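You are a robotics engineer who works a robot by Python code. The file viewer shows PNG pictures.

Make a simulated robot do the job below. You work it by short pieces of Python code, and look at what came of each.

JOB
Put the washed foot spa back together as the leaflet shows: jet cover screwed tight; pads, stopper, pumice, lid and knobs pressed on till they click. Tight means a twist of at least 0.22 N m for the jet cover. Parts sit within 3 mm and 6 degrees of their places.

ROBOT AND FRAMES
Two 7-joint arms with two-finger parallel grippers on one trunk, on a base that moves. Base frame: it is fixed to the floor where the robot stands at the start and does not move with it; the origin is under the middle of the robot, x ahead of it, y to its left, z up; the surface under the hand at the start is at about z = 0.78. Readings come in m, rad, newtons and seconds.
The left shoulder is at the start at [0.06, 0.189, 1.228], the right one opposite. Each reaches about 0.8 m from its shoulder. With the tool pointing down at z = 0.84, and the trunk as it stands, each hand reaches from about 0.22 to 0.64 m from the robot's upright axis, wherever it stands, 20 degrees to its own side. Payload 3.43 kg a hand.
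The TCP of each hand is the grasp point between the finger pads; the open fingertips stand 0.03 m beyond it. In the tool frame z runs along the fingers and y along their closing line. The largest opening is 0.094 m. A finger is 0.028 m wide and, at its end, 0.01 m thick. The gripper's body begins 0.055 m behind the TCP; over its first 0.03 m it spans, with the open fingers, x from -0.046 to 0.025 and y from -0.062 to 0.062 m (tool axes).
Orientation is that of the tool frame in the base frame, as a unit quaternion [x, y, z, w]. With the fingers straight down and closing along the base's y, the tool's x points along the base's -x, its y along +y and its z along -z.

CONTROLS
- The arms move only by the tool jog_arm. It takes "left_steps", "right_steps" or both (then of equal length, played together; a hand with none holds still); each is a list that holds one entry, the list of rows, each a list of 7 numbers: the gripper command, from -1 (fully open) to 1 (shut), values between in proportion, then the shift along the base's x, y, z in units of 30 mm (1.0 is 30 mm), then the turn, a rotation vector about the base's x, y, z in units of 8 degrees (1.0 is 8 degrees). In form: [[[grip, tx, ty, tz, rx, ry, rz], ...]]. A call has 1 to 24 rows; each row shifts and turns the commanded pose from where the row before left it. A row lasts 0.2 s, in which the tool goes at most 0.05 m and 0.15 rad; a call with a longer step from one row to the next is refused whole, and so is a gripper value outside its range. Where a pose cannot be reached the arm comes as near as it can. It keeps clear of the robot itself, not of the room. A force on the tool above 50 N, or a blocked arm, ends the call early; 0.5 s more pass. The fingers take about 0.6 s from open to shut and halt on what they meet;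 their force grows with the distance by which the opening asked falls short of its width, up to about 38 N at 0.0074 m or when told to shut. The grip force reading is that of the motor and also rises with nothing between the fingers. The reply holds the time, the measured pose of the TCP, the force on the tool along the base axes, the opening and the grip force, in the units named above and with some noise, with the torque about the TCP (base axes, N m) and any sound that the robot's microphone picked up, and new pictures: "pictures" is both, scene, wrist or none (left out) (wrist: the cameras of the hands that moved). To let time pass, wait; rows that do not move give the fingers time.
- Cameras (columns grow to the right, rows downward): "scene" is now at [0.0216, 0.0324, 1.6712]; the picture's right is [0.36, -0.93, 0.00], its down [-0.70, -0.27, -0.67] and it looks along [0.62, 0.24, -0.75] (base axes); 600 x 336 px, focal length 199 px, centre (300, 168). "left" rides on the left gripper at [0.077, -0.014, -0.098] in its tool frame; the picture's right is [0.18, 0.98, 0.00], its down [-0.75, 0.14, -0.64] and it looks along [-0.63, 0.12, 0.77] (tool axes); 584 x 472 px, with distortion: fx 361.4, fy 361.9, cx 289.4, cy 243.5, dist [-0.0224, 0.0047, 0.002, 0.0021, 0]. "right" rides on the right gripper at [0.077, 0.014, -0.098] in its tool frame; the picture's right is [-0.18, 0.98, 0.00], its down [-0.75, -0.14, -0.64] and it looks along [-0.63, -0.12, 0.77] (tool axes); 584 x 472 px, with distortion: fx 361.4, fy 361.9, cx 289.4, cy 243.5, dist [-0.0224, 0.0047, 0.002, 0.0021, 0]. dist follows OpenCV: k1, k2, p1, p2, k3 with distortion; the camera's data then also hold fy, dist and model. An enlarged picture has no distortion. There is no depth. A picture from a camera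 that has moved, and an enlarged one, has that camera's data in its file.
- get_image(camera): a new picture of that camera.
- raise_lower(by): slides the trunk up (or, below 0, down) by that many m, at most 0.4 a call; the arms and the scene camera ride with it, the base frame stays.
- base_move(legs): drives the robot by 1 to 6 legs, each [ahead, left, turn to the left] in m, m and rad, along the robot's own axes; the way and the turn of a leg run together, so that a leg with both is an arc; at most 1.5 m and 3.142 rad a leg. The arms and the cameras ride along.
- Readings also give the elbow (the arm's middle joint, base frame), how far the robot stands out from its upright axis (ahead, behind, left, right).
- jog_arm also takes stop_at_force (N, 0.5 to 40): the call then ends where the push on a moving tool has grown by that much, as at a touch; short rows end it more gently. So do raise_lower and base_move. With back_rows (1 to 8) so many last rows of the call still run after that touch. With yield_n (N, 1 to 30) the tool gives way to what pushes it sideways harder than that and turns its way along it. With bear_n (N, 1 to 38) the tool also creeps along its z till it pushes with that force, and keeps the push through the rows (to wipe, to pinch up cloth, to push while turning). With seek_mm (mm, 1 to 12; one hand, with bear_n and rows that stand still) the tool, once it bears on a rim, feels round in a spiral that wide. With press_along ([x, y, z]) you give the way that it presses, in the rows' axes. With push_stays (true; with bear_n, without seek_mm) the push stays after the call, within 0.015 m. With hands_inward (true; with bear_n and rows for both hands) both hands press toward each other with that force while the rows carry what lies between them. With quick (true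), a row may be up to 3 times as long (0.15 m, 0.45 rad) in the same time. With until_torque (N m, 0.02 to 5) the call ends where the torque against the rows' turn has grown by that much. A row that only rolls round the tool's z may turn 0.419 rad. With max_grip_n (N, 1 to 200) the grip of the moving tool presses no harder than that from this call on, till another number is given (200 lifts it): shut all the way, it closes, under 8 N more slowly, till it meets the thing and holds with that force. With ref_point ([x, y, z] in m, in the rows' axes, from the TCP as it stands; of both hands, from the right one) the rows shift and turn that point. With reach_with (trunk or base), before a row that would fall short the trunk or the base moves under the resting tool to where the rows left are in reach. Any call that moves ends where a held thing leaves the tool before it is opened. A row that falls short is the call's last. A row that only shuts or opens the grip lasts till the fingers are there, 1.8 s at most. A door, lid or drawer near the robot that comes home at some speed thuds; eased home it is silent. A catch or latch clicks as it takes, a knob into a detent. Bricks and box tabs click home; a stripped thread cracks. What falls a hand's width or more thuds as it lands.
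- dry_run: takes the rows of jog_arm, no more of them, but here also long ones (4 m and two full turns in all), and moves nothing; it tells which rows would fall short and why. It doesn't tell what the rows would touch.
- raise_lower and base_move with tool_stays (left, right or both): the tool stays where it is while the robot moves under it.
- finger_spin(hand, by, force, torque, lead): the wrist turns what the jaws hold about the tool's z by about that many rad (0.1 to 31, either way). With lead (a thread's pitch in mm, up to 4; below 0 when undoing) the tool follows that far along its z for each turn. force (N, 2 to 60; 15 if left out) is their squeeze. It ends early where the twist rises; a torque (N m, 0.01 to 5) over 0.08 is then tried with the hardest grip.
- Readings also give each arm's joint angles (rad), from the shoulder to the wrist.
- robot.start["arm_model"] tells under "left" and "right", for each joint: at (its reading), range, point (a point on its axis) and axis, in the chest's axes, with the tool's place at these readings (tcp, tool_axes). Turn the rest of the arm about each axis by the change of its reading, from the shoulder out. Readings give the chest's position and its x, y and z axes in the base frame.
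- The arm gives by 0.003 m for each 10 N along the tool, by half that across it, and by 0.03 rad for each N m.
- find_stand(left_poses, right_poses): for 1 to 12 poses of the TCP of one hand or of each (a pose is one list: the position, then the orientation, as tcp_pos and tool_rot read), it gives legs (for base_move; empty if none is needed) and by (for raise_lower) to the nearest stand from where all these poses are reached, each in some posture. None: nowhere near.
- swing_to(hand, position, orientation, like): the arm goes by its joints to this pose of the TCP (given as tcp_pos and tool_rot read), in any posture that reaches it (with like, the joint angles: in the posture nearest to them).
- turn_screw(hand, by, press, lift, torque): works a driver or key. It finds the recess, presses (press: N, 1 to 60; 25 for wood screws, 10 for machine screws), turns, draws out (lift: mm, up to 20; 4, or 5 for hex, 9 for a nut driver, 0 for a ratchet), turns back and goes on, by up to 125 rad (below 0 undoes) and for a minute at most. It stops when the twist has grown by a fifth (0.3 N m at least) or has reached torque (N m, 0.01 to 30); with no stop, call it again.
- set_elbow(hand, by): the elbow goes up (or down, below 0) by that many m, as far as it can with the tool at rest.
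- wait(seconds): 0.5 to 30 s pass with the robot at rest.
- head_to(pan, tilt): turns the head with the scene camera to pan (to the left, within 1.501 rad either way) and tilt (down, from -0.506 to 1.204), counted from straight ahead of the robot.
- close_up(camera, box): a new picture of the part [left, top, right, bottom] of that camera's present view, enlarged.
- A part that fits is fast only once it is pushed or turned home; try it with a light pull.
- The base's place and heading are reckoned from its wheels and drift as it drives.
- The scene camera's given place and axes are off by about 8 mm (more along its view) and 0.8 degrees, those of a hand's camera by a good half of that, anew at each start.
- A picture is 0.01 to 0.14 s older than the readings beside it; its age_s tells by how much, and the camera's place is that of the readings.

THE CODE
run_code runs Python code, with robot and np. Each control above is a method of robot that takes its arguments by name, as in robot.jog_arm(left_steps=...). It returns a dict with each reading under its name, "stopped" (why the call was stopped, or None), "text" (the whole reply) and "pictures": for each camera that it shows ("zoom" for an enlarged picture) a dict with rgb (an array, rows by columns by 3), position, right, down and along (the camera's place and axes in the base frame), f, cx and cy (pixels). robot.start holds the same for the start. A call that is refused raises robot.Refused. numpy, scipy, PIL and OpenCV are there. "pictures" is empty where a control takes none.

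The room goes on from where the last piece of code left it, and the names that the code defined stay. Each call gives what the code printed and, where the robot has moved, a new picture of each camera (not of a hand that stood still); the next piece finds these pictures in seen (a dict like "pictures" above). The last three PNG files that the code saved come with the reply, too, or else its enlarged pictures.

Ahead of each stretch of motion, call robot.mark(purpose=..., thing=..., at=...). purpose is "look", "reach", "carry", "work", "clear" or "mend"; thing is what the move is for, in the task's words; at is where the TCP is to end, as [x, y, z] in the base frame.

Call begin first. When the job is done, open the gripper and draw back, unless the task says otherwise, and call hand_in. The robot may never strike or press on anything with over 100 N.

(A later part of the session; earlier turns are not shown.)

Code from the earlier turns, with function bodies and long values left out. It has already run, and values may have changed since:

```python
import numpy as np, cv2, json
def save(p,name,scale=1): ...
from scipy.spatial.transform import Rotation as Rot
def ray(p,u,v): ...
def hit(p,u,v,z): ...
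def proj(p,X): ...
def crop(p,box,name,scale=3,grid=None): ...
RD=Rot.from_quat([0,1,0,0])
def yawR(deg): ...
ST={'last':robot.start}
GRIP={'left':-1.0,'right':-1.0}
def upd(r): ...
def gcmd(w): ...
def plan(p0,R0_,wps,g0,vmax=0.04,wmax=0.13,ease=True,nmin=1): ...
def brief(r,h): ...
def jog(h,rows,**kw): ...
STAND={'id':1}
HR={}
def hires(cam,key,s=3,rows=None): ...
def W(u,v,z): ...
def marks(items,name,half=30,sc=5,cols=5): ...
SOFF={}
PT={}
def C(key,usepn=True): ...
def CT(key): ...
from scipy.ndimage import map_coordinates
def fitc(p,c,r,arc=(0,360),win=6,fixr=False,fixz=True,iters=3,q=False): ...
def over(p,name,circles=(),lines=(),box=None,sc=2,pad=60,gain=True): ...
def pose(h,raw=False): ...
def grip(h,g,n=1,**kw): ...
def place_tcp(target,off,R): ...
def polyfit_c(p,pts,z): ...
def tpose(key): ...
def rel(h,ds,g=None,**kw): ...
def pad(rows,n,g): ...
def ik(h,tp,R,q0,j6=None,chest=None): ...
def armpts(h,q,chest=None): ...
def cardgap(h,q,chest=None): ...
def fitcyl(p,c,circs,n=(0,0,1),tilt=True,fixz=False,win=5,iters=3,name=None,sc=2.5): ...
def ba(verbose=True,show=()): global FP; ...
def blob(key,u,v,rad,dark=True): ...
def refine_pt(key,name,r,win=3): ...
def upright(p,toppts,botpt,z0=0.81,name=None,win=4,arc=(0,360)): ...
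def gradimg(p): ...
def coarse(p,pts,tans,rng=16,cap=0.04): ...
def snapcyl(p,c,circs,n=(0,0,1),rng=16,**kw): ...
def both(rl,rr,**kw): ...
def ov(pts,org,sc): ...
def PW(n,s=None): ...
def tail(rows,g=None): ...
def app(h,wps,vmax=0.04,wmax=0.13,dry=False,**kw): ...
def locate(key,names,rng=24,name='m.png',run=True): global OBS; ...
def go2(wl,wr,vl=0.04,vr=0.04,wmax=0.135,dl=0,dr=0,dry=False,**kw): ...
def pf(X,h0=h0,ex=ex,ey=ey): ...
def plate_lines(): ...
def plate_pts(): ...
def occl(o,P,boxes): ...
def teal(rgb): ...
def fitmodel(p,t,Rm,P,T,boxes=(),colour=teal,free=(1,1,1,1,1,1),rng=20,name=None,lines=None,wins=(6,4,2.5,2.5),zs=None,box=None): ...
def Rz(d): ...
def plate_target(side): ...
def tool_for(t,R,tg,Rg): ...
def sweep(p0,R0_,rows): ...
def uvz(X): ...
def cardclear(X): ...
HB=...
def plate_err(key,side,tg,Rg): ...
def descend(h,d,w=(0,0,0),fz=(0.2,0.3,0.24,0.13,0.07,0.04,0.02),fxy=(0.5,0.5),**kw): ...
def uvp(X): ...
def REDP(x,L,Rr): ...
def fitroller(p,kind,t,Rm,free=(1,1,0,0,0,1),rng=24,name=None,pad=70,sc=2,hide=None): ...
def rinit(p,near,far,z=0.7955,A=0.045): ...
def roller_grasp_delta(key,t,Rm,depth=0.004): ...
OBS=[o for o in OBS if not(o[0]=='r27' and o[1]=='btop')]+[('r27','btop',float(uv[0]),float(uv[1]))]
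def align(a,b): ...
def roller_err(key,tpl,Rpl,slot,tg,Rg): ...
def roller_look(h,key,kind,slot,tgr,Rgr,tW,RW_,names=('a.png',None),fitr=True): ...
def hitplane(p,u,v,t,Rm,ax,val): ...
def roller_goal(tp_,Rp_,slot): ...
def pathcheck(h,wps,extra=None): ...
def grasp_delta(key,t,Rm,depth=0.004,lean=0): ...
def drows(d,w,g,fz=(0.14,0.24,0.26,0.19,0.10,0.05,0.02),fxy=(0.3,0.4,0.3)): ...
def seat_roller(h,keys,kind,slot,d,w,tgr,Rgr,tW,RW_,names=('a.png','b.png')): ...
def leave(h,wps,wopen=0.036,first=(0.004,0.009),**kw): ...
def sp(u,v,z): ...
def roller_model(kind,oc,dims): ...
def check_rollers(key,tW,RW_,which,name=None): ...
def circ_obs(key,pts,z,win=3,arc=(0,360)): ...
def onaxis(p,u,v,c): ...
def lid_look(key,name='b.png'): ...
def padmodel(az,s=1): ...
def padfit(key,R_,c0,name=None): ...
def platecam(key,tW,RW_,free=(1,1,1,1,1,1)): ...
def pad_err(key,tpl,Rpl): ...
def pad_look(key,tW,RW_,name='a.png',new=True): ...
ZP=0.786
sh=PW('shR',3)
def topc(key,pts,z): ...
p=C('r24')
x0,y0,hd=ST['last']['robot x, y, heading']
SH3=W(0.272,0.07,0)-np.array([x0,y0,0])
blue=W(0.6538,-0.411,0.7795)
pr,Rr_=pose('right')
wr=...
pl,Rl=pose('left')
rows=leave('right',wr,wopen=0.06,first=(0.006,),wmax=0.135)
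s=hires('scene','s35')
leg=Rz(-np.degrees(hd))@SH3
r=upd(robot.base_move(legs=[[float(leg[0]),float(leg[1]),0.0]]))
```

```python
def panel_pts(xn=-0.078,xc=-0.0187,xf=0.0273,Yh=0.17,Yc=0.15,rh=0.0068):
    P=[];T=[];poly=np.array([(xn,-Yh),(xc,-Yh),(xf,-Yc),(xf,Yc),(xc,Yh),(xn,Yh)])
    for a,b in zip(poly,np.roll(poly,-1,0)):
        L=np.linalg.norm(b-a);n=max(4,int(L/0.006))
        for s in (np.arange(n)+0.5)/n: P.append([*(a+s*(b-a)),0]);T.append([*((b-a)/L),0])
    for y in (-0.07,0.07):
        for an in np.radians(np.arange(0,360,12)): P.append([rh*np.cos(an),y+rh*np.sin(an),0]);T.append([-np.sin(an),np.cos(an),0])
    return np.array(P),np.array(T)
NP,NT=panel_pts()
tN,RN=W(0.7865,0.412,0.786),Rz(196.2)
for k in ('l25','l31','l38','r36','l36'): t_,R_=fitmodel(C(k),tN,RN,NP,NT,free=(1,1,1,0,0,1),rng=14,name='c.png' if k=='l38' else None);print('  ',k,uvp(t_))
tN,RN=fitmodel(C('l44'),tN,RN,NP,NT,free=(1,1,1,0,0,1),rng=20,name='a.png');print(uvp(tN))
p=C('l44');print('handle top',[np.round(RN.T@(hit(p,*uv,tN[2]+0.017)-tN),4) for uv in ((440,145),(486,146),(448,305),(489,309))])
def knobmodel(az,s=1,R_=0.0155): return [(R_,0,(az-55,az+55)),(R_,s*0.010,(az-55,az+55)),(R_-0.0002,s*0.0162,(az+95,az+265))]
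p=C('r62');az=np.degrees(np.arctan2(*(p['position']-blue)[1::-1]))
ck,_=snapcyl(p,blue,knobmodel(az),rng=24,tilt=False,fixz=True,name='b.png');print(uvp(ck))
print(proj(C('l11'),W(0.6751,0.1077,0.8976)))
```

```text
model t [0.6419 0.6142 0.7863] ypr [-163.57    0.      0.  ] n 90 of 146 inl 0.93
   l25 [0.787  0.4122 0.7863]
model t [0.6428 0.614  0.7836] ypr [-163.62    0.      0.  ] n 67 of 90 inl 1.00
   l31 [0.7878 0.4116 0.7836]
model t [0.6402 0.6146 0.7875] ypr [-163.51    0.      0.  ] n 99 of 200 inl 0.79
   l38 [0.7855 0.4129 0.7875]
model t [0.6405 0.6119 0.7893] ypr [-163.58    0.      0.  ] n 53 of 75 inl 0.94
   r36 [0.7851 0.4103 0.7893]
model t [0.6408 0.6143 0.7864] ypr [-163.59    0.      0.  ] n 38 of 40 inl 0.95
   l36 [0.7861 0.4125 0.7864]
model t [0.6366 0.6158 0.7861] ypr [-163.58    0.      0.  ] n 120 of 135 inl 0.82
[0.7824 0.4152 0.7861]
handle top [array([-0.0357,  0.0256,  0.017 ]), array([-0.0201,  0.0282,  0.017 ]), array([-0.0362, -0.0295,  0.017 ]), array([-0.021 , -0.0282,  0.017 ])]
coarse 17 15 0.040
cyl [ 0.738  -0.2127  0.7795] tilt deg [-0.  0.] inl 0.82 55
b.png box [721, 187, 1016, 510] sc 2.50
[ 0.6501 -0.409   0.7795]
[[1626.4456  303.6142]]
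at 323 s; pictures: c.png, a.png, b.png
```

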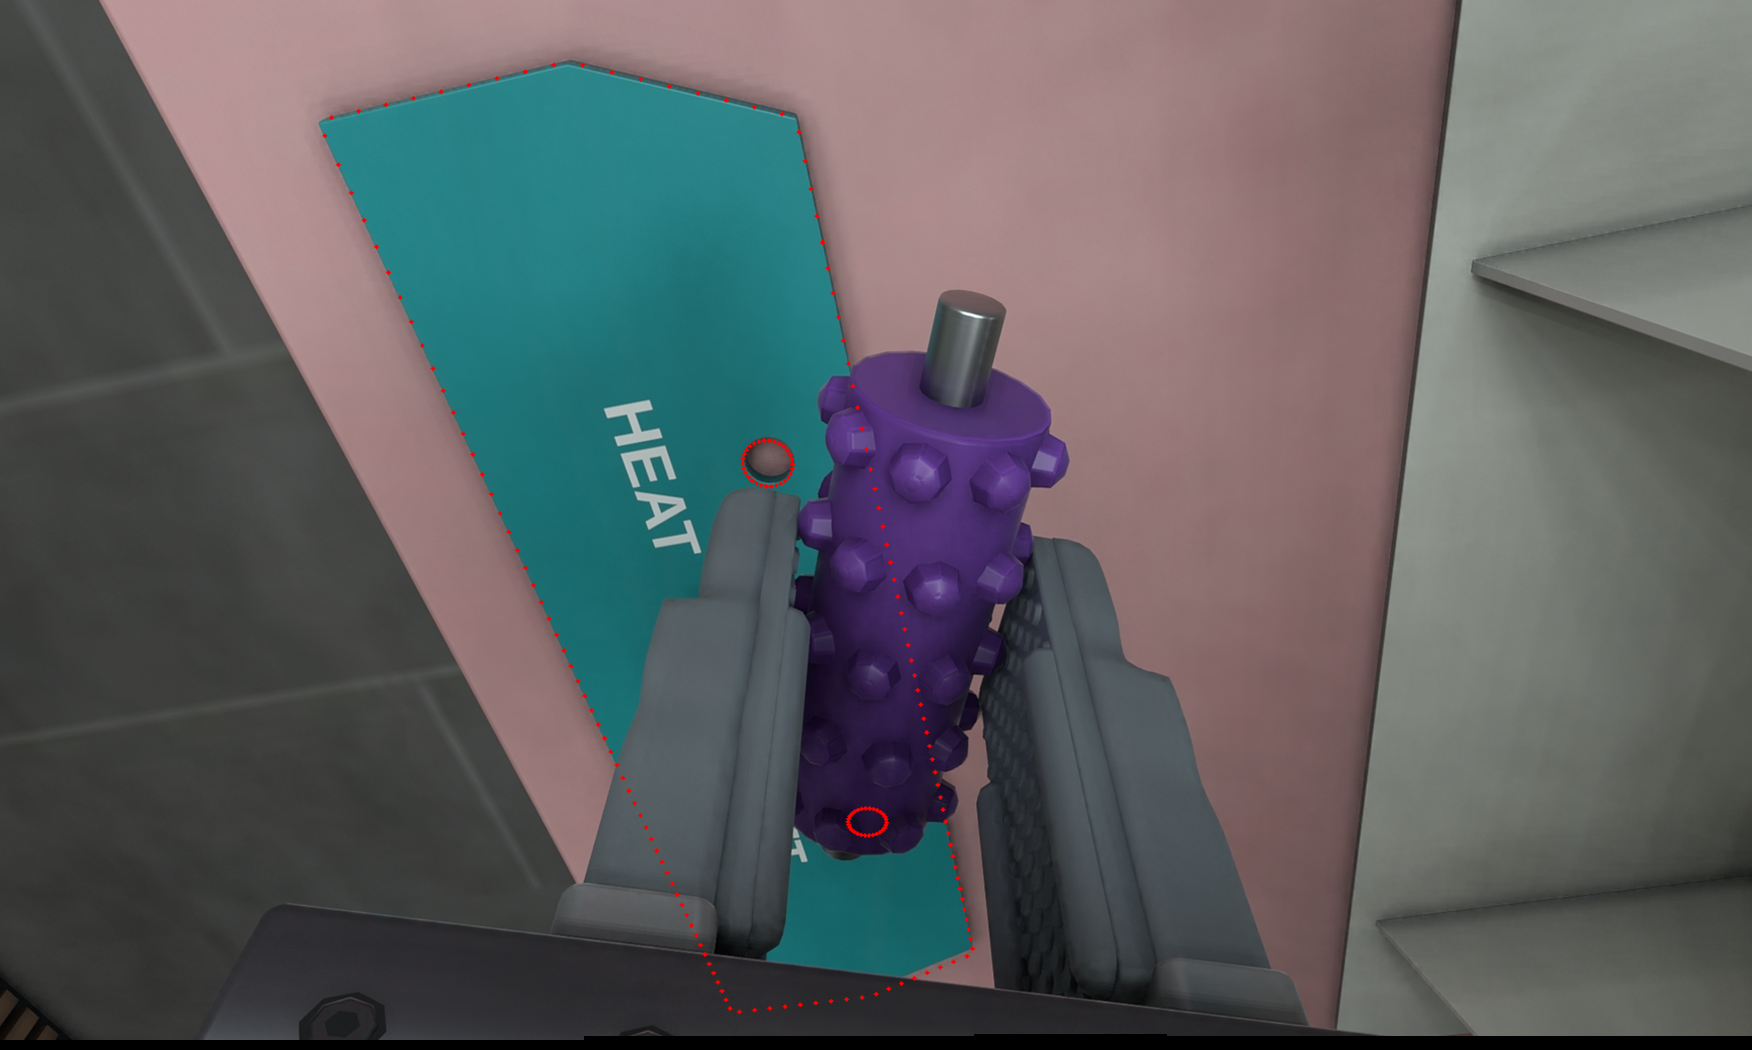

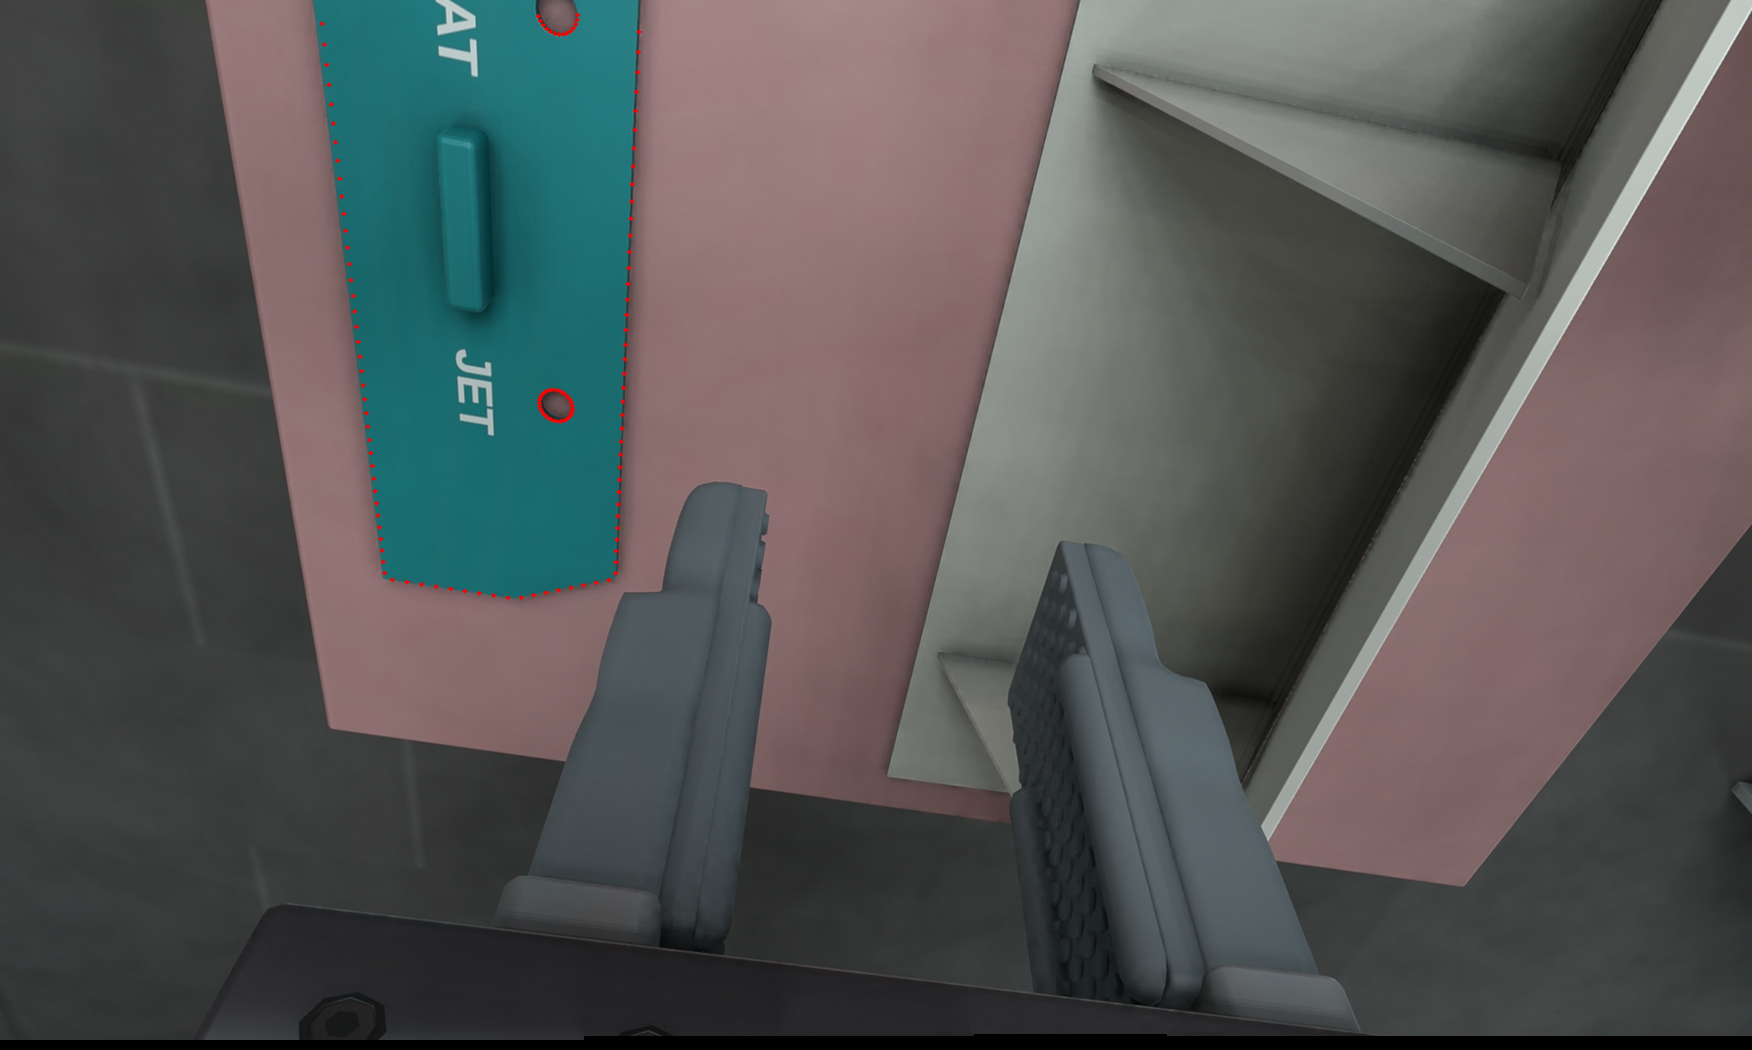

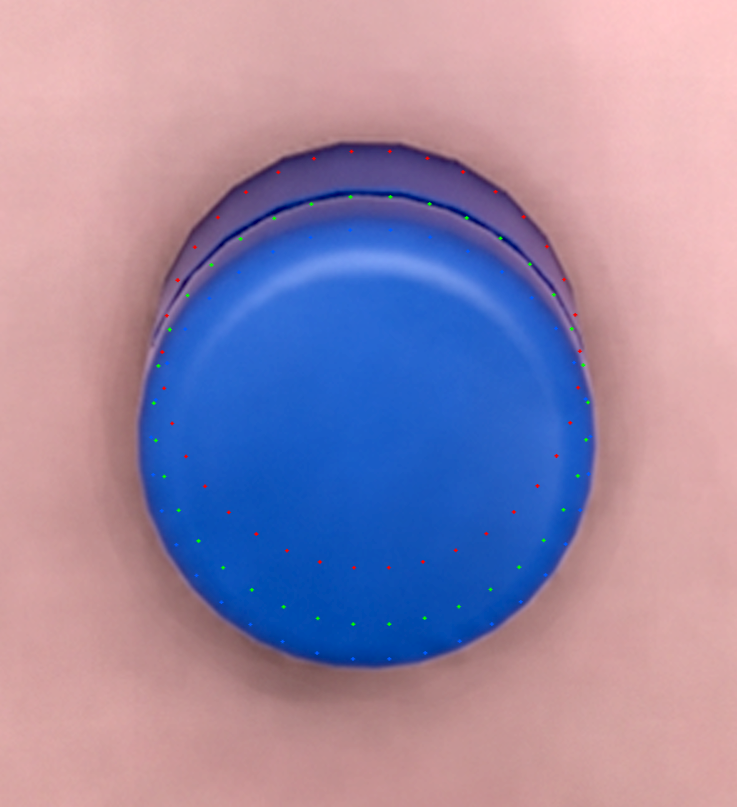

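```python
locate('l42',['pegFL','pegNL'],rng=20,name=None,run=False)
OBS+=[('l42','shL',-1.5,72.0),('r24','shL',-4.0,171.0)]
ba(show=('shL','shR'));print(uvp(PT['shL']),uvp(PT['shR']),np.linalg.norm(PT['shL']-PT['shR']))
def knobmodel(az,s=1,R_=0.0159): return [(R_,0,(az-55,az+55)),(R_,s*0.0105,(az-55,az+55)),(R_-0.0003,s*0.0167,(az+95,az+265))]
ck,_=snapcyl(C('r62'),ck,knobmodel(az),rng=5,tilt=False,fixz=True,name='b.png')
GN=tN+RN@np.array([-0.029,0,0.0325]);YN=yawR(106.42);GK=ck+[0,0,0.034]
pl,Rl=pose('left');tp,R=tpose('r62')
wl=[(W(0.735,0.385,1.075),YN,gcmd(0.036)),(W(0.80,0.41,0.95),YN,None),(GN+[0,0,0.045],YN,gcmd(0.036))]
rl=tail(plan(pl,Rl,wl,GRIP['left']));rr=drows(GK-tp,np.degrees(Rot.from_matrix(yawR(125.4).as_matrix()@R.T).as_rotvec()),gcmd(0.046),(0.1,0.17,0.2,0.19,0.14,0.1,0.055,0.03,0.015))
n=max(len(rl),len(rr));rl=pad(rl,n,0);rr=pad(rr,n,0)
t=robot.dry_run(left_steps=[rl],right_steps=[rr])['text'];assert 'every row' in t,t
robot.mark(purpose='reach',thing='teal panel (left hand) and blue knob (right hand)',at=list(map(float,GN)))
r=both(rl,rr)
hires('left','l45');tN,RN=fitmodel(C('l45'),tN,RN,NP,NT,free=(1,1,1,0,0,1),rng=24,name='a.png')
hires('right','r63');tp,R=tpose('r63');ckt,_=snapcyl(CT('r63'),R.T@(ck-tp),knobmodel(0,-1),rng=16,tilt=False,name='c.png');print(R.T@(ck-tp))
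```

```text
pegFL [817.5 263.9] shift [ 1.5 -1. ] score 0.038
pegNL [1390.4  375.5] shift [ 3.9 -0.4] score 0.036
left [ 6.23 -4.54 -3.91  6.62  2.15  2.27] +- [0.28 0.17 0.74 0.94 1.32 0.82]
right [-4.71 -1.67  2.31 -0.83 -4.38  0.01] +- [0.27 0.16 0.74 0.9  1.3  0.83]
rms 0.36 stands {2: array([ 0.    , -0.0001,  0.    ]), 3: array([ 0.0018, -0.0008, -0.0005]), 4: array([ 0.0014, -0.0005,  0.0029]), 5: array([-0.001 , -0.0005,  0.0028]), 6: array([-0.0008, -0.0003,  0.0029])}
shR [0.6561 0.1564 0.8975] [0.4 0.3 0.8]
shL [0.6171 0.2906 0.8968] [0.4 0.3 0.8]
[0.6735 0.1081 0.8968] [ 0.6737 -0.0317  0.8975] 0.1398255976903279
coarse -3 0 0.040
cyl [ 0.7382 -0.2124  0.7795] tilt deg [-0.  0.] inl 0.99 99
b.png box [717, 185, 1017, 513] sc 2.50
[326.0] left p=[0.6662 0.6229 0.862 ] ypr=[106.6   0.    0.3] F=[0.4, 0.6, -0.1] T=[0.0, -0.01, -0.01] w=0.0364 ff=0.0 stop=None left joints allow a turn about the tool's z of: [4.189, -1.745] | right joints allow a turn about the tool's z of: [5.585, -0.349]
[326.0] right p=[ 0.7369 -0.2127  0.8132] ypr=[125.6   0.1  -0.1] F=[-1.1, 0.2, 0.1] T=[-0.03, -0.01, 0.01] w=0.0454 ff=0.1 stop=None left joints allow a turn about the tool's z of: [4.189, -1.745] | right joints allow a turn about the tool's z of: [5.585, -0.349]
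model t [0.6371 0.6152 0.785 ] ypr [-163.48    0.      0.  ] n 78 of 143 inl 0.81
coarse -3 -14 0.040
cyl [0.0016 0.0005 0.0325] tilt deg [0. 0.] inl 1.00 98
c.png box [688, 345, 1066, 749] sc 2.50
[-0.0006  0.0002  0.033 ]
at 326 s; pictures: scene, right, left, b.png, a.png, c.png
```

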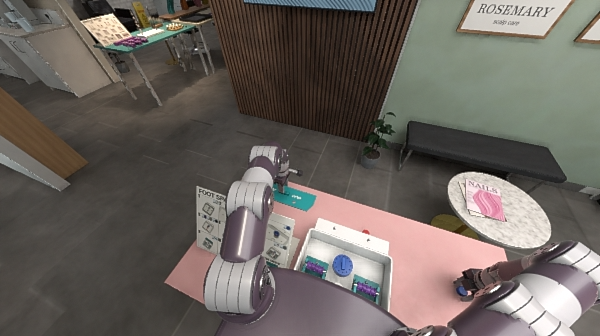

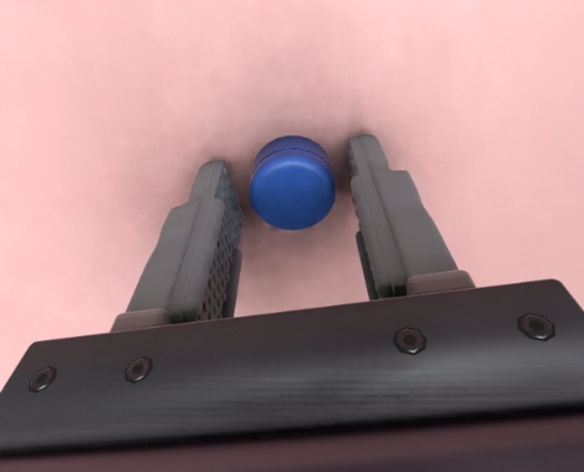

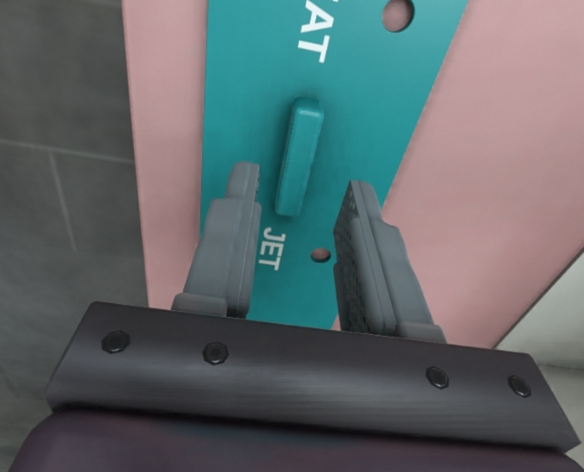

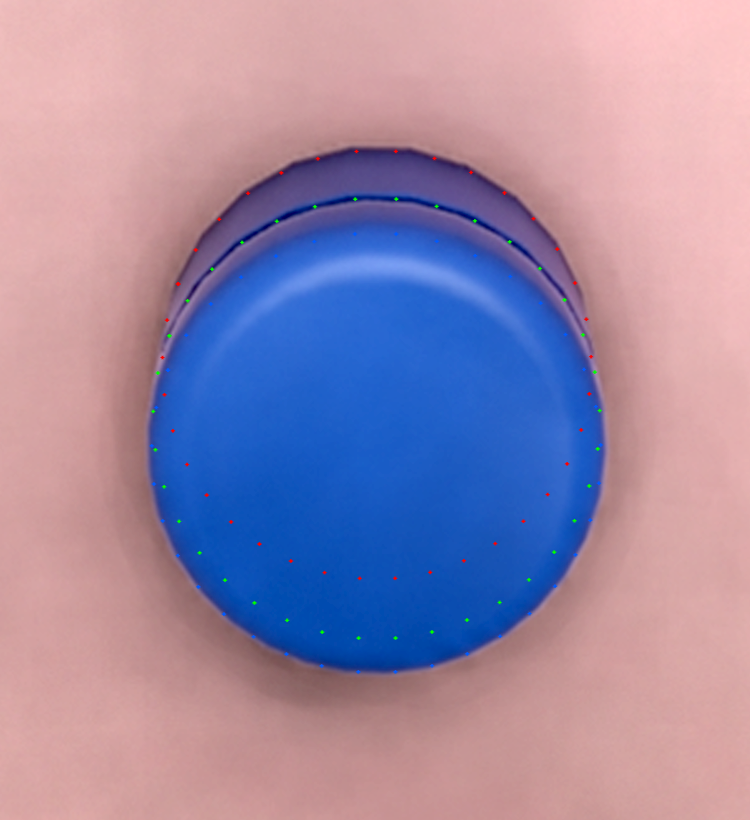

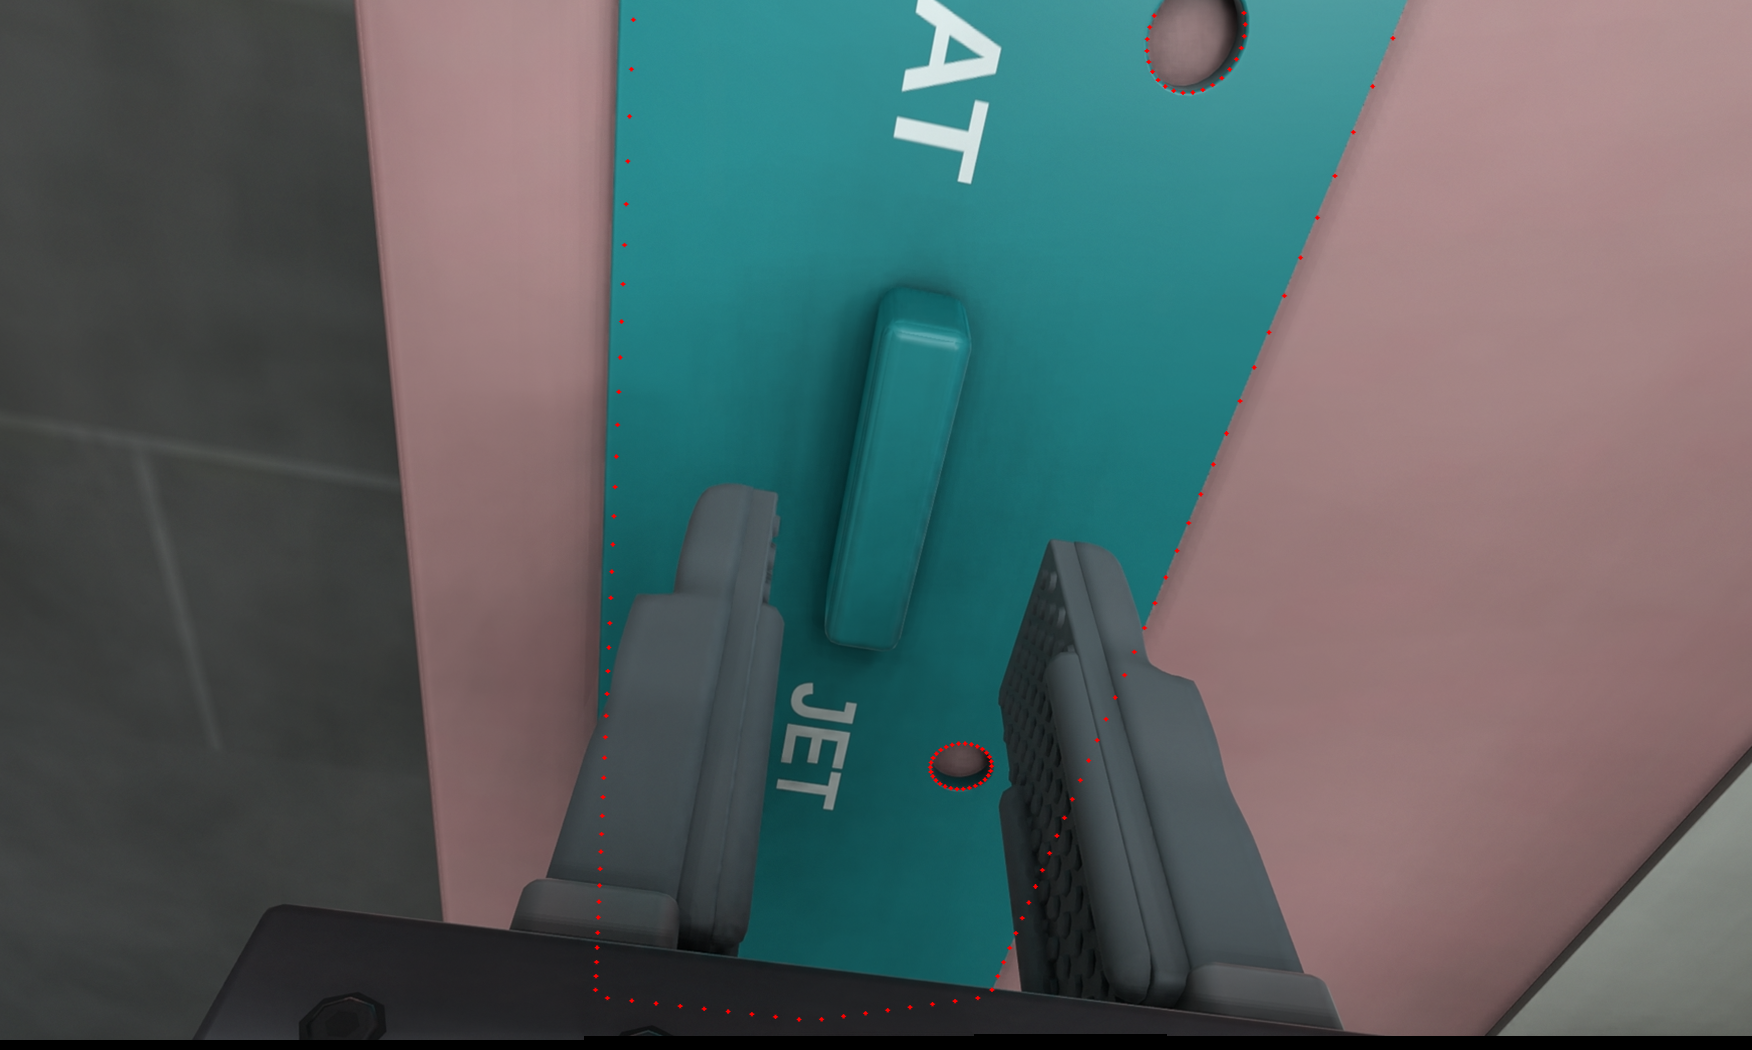

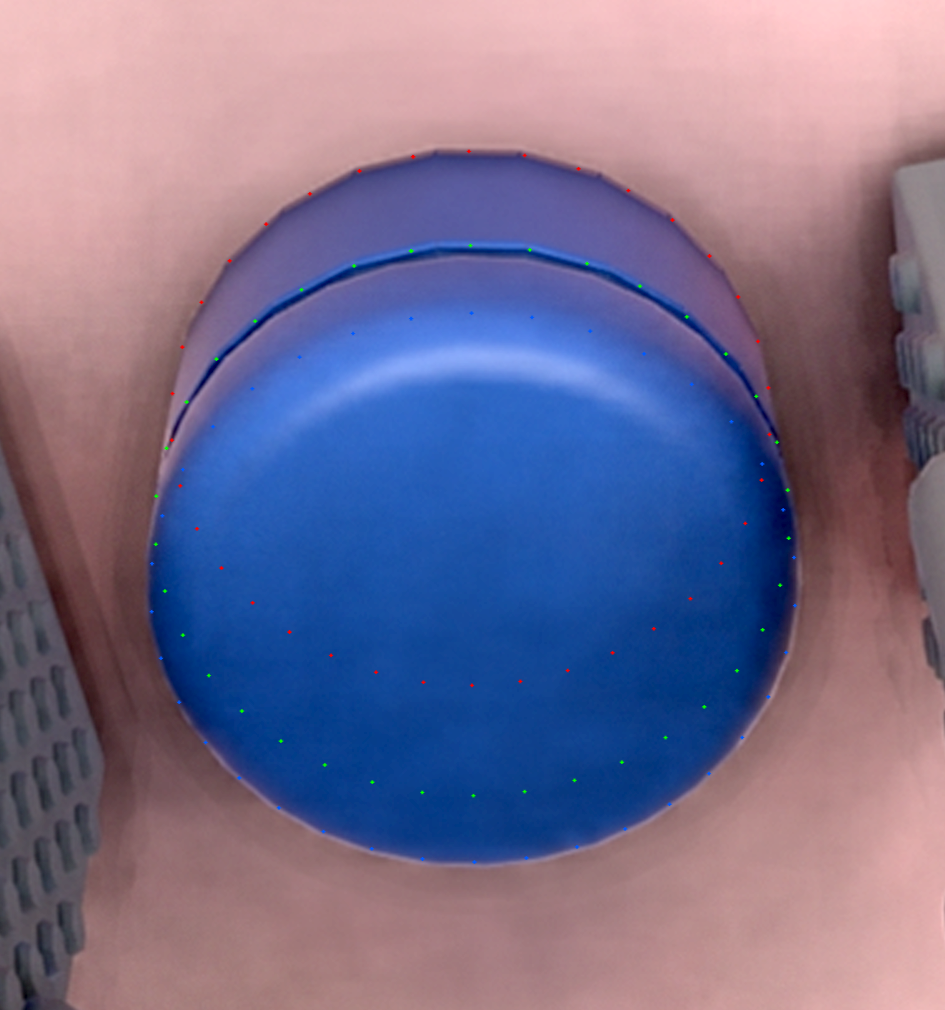

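```python
p=C('l45')
h1,r1=fitc(p,tN+RN@[0,0.07,0],0.0068,win=4,arc=(0,360));h2,r2=fitc(p,tN+RN@[0,-0.07,0],0.0068,win=4)
k=0.14/np.linalg.norm(h1-h2);o=p['position'];h1,h2=o+k*(h1-o),o+k*(h2-o);print('scale',k,r1*k,r2*k,h1[2])
tN=(h1+h2)/2;RN=Rz(np.degrees(np.arctan2(*(h1-h2)[1::-1]))-90);print(tN,np.degrees(np.arctan2(RN[1,0],RN[0,0])))
def edge_x(p,t,Rm,x,ys):
    out=[];gx,gy=gradimg(p)
    for y in ys:
        xs=x+np.linspace(-0.003,0.003,61);uv=proj(p,t+np.c_[xs,0*xs+y,0*xs]@Rm.T)
        pr=np.stack([map_coordinates(p['rgb'][...,k].astype(float),[uv[:,1],uv[:,0]],order=1) for k in range(3)],1);g=np.linalg.norm(pr[4:]-pr[:-4],axis=1);out.append(xs[2+g.argmax()])
    return np.round(out,4)
print(edge_x(p,tN,RN,-0.079,np.linspace(0.055,-0.05,8)));print(edge_x(p,tN,RN,0.0273,np.linspace(0.065,-0.02,8)))
print('handle',[np.round(RN.T@(hit(p,*uv,tN[2]+0.016)-tN),4) for uv in ((878,335),(971,345),(825,625),(902,635))])
GN=tN+RN@np.array([-0.0292,0,0.0325]);tp,R=tpose('l45');YN=yawR(np.degrees(np.arctan2(RN[1,0],RN[0,0]))-90)
dl=GN-tp;wl_=np.degrees(Rot.from_matrix(YN.as_matrix()@R.T).as_rotvec());print(dl,wl_)
r=jog('left',drows(dl,wl_,gcmd(0.03),(0.2,0.3,0.26,0.14,0.07,0.03),(0.5,0.5)))
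hires('left','l46');save(HR['l46'],'a.png')
```

```text
circle [0.657 0.548 0.785] r 0.0069 n 50 inl 1.00 px [1196.4   36.7]
circle [0.6169 0.6824 0.785 ] r 0.0068 n 72 inl 1.00 px [961.7 766.9]
scale 0.9984173931977375 0.006844024513109754 0.006790782633492849 0.7852356823147797
[0.6371 0.6151 0.7852] -163.4061105104318
[-0.08 -0.08 -0.08 -0.08 -0.08 -0.08 -0.08 -0.08]
[0.0269 0.0269 0.0269 0.0269 0.0268 0.0269 0.0269 0.0269]
handle [array([-0.0373,  0.0264,  0.016 ]), array([-0.0232,  0.0275,  0.016 ]), array([-0.0369, -0.0271,  0.016 ]), array([-0.0227, -0.0267,  0.016 ])]
[-0.0012  0.0006 -0.0453] [-0.0117 -0.2182  0.0188]
[327.6] left p=[0.6624 0.6243 0.815 ] ypr=[106.7   0.   -0.3] F=[0.9, 0.2, -0.8] T=[0.02, 0.01, 0.01] w=0.0301 ff=0.0 stop=None left joints allow a turn about the tool's z of: [4.189, -1.745]
at 328 s; pictures: scene, left, a.png
```

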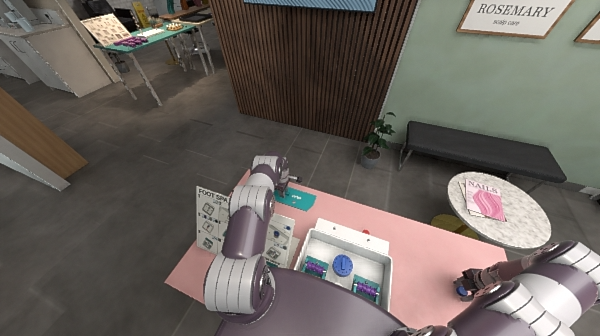

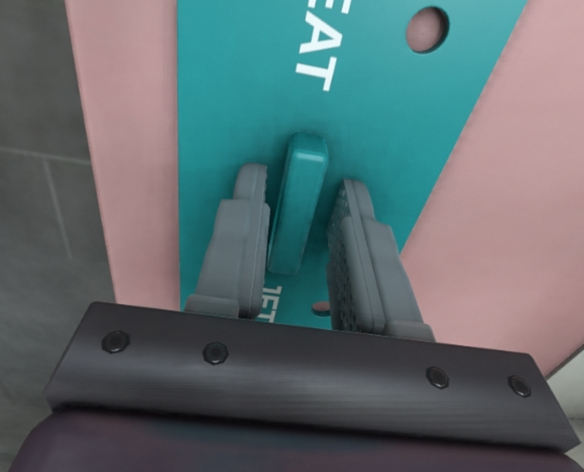

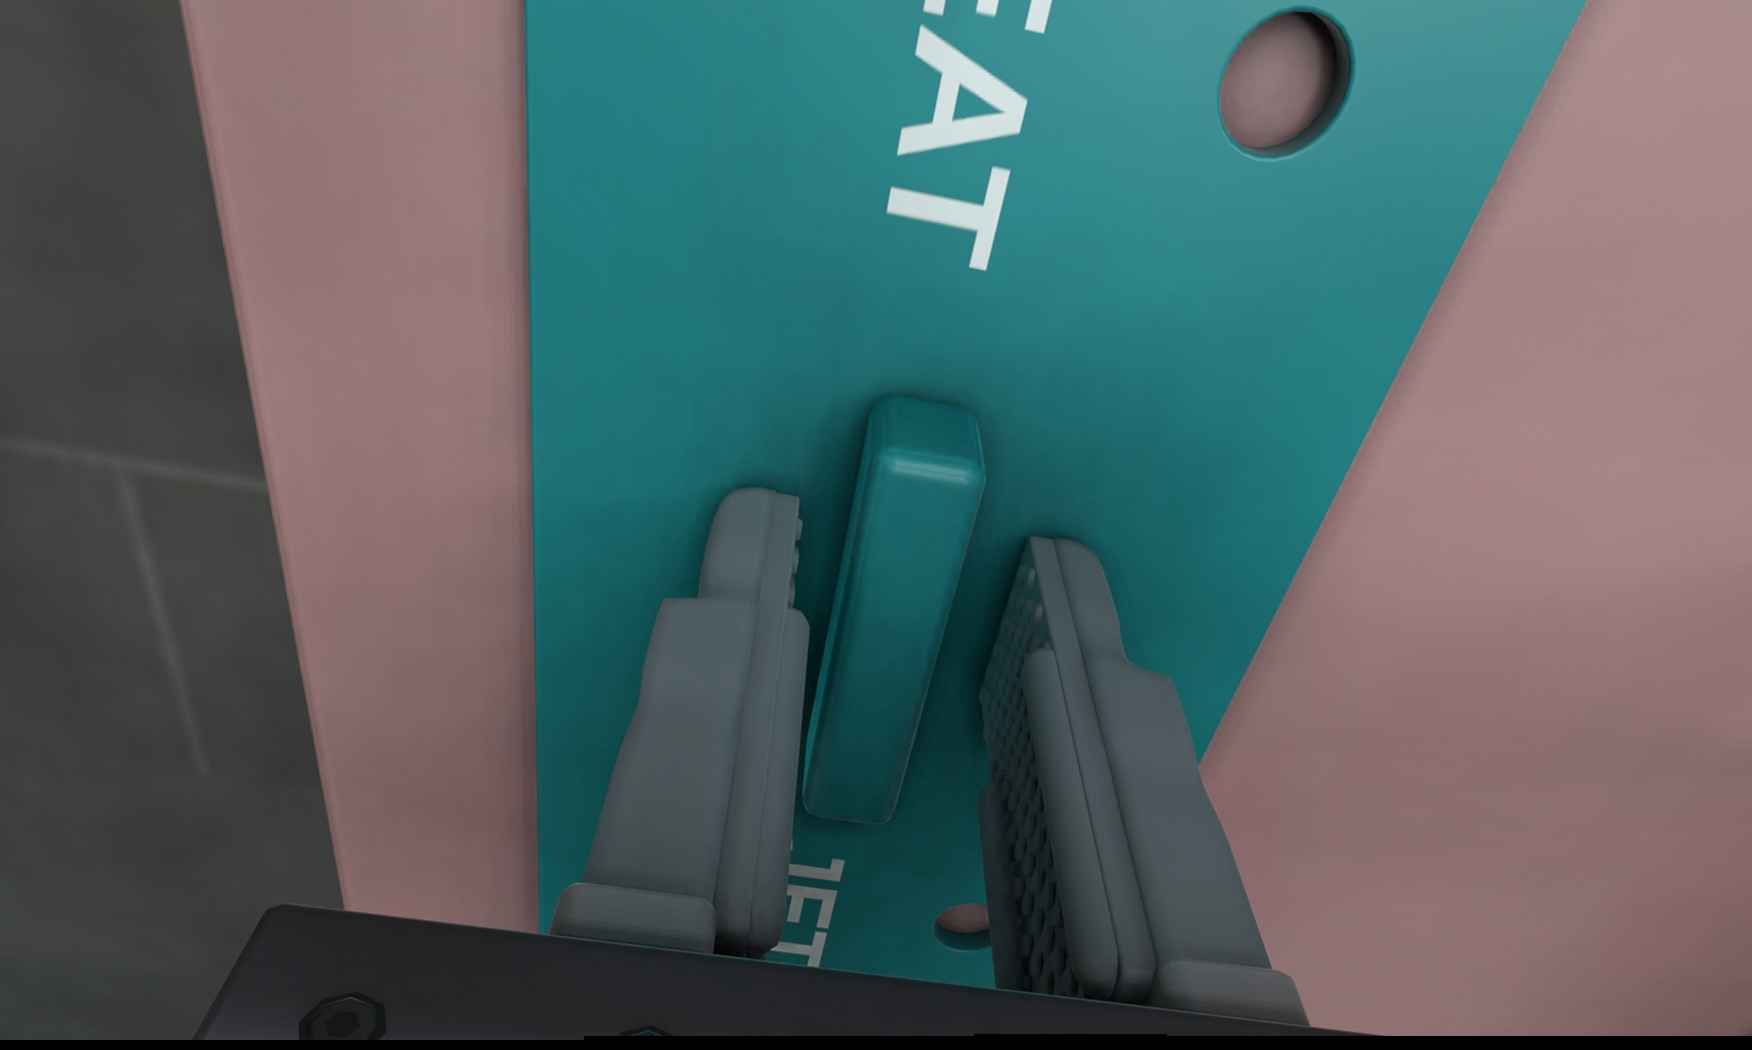

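```python
NP,NT=panel_pts(xn=-0.080,xf=0.0269)
tp,R=tpose('l46');tgN,RgN=fitmodel(CT('l46'),R.T@(tN-tp),R.T@RN,NP,NT,free=(1,1,1,0,0,1),rng=24)
assert tgN[2]>0.030
SO6=np.array([-0.0045,0.0012,0.0]);SOFF[6]=np.array([SO6[0]-0.000,SO6[1],0.001])
def panel_target():
    a,b=PW('shL'),PW('shR');t=(a+b)/2;t[2]=0.8825+0.006;return t,Rz(np.degrees(np.arctan2(*(a-b)[1::-1]))-90)
tT,RT=panel_target();print(uvp(tT),np.degrees(np.arctan2(RT[1,0],RT[0,0])))
robot.mark(purpose='carry',thing='teal panel',at=list(map(float,tT+RT@np.array([-0.03,0,0.032]))))
r=both([[1.0,0,0,0,0,0,0]]*2,[[1.0,0,0,0,0,0,0]]*2,max_grip_n=36)
hires('left','l47');tgN,RgN=fitmodel(CT('l47'),tgN,RgN,NP,NT,free=(1,1,1,1,1,1),rng=16,name='a.png')
Tp,Rt=tool_for(tT,RT,tgN,RgN);Rt=Rot.from_matrix(Rt);print(uvp(Tp),(Rt*RD.inv()).as_euler('ZYX',degrees=True))
pl,Rl=pose('left')
wl=[(pl+[0,0,0.09],Rl,None),(W(0.80,0.385,0.952),yawR(92),None),(W(0.765,0.24,0.965),yawR(30),None),(W(0.70,0.11,0.965),yawR(-35),None),(Tp+[0,0,0.043],Rt,None),(Tp+[0,0,0.0205],Rt,None)]
PNB=np.vstack([NP[::4],NP[::4]-[0,0,0.006]]);rows=tail(plan(pl,Rl,wl,1.0,wmax=0.125));print(len(rows))
for p_,R_ in sweep(pl,Rl,rows):
    X=p_+R_.apply(tgN+PNB@RgN.T);Yy=uvz(X);print(np.round(Yy.min(0),3),np.round(Yy.max(0),3),'%.3f %.3f'%(cardclear(X),cardclear(p_+R_.apply(HB))))
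app('left',wl,wmax=0.125,dry=True)
```

```text
model t [0.0003 0.0283 0.0315] ypr [ 89.99   0.34 179.95] n 90 of 117 inl 0.98
[0.6696 0.0407 0.8885] 16.256385238056197
[328.8] left p=[0.6619 0.6242 0.8153] ypr=[106.7  -0.   -0.3] F=[0.0, -0.6, 0.2] T=[0.19, 0.09, 0.01] w=0.0131 ff=37.7 stop=None left joints allow a turn about the tool's z of: [4.189, -1.745] | right joints allow a turn about the tool's z of: [5.585, -0.349]
[328.8] right p=[ 0.7373 -0.2131  0.813 ] ypr=[125.6  -0.1  -0.1] F=[0.2, 0.6, 0.1] T=[0.0, 0.01, 0.02] w=0.0301 ff=38.1 stop=None left joints allow a turn about the tool's z of: [4.189, -1.745] | right joints allow a turn about the tool's z of: [5.585, -0.349]
model t [0.0005 0.0302 0.032 ] ypr [  89.97    0.25 -179.82] n 76 of 118 inl 0.97
[0.6395 0.0403 0.9206] [-73.7713  -0.1828  -0.2493]
32
[0.752 0.244 0.801] [0.861 0.585 0.808] 0.264 0.177
[0.752 0.244 0.84 ] [0.861 0.585 0.847] 0.244 0.164
[0.749 0.24  0.874] [0.862 0.581 0.881] 0.224 0.158
[0.729 0.222 0.895] [0.876 0.565 0.902] 0.195 0.152
[0.707 0.207 0.913] [0.889 0.547 0.921] 0.168 0.145
[0.688 0.193 0.915] [0.902 0.527 0.922] 0.150 0.138
[0.671 0.181 0.916] [0.915 0.508 0.924] 0.135 0.124
[0.655 0.172 0.918] [0.925 0.487 0.925] 0.120 0.112
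[0.641 0.165 0.919] [0.933 0.463 0.927] 0.108 0.101
[0.629 0.16  0.921] [0.939 0.438 0.928] 0.097 0.091
[0.619 0.158 0.922] [0.943 0.41  0.93 ] 0.088 0.082
[0.612 0.156 0.924] [0.945 0.381 0.931] 0.081 0.076
[0.605 0.154 0.925] [0.944 0.352 0.932] 0.075 0.071
[0.596 0.155 0.926] [0.939 0.323 0.934] 0.068 0.067
[0.586 0.159 0.926] [0.93  0.294 0.934] 0.062 0.062
[0.579 0.157 0.926] [0.919 0.27  0.934] 0.054 0.059
[0.568 0.124 0.926] [0.911 0.271 0.934] 0.049 0.057
[0.561 0.092 0.926] [0.9   0.274 0.934] 0.047 0.057
[0.556 0.062 0.926] [0.89  0.275 0.934] 0.044 0.058
[0.553 0.032 0.926] [0.88  0.275 0.934] 0.042 0.060
[0.553 0.004 0.926] [0.868 0.273 0.934] 0.042 0.064
[ 0.556 -0.023  0.926] [0.854 0.27  0.934] 0.040 0.067
[ 0.56  -0.047  0.926] [0.838 0.264 0.934] 0.041 0.068
[ 0.564 -0.067  0.926] [0.817 0.257 0.933] 0.042 0.069
[ 0.567 -0.085  0.926] [0.793 0.248 0.933] 0.045 0.071
[ 0.571 -0.1    0.926] [0.769 0.239 0.933] 0.050 0.074
[ 0.576 -0.113  0.926] [0.744 0.231 0.932] 0.057 0.079
[ 0.583 -0.123  0.926] [0.719 0.221 0.932] 0.065 0.085
[ 0.589 -0.129  0.918] [0.697 0.211 0.924] 0.077 0.092
[ 0.589 -0.129  0.911] [0.697 0.211 0.917] 0.080 0.093
[ 0.589 -0.129  0.906] [0.697 0.211 0.912] 0.082 0.094
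[ 0.589 -0.129  0.903] [0.697 0.211 0.909] 0.084 0.094
32 every row is in reach
at 329 s; pictures: scene, right, left, a.png
```

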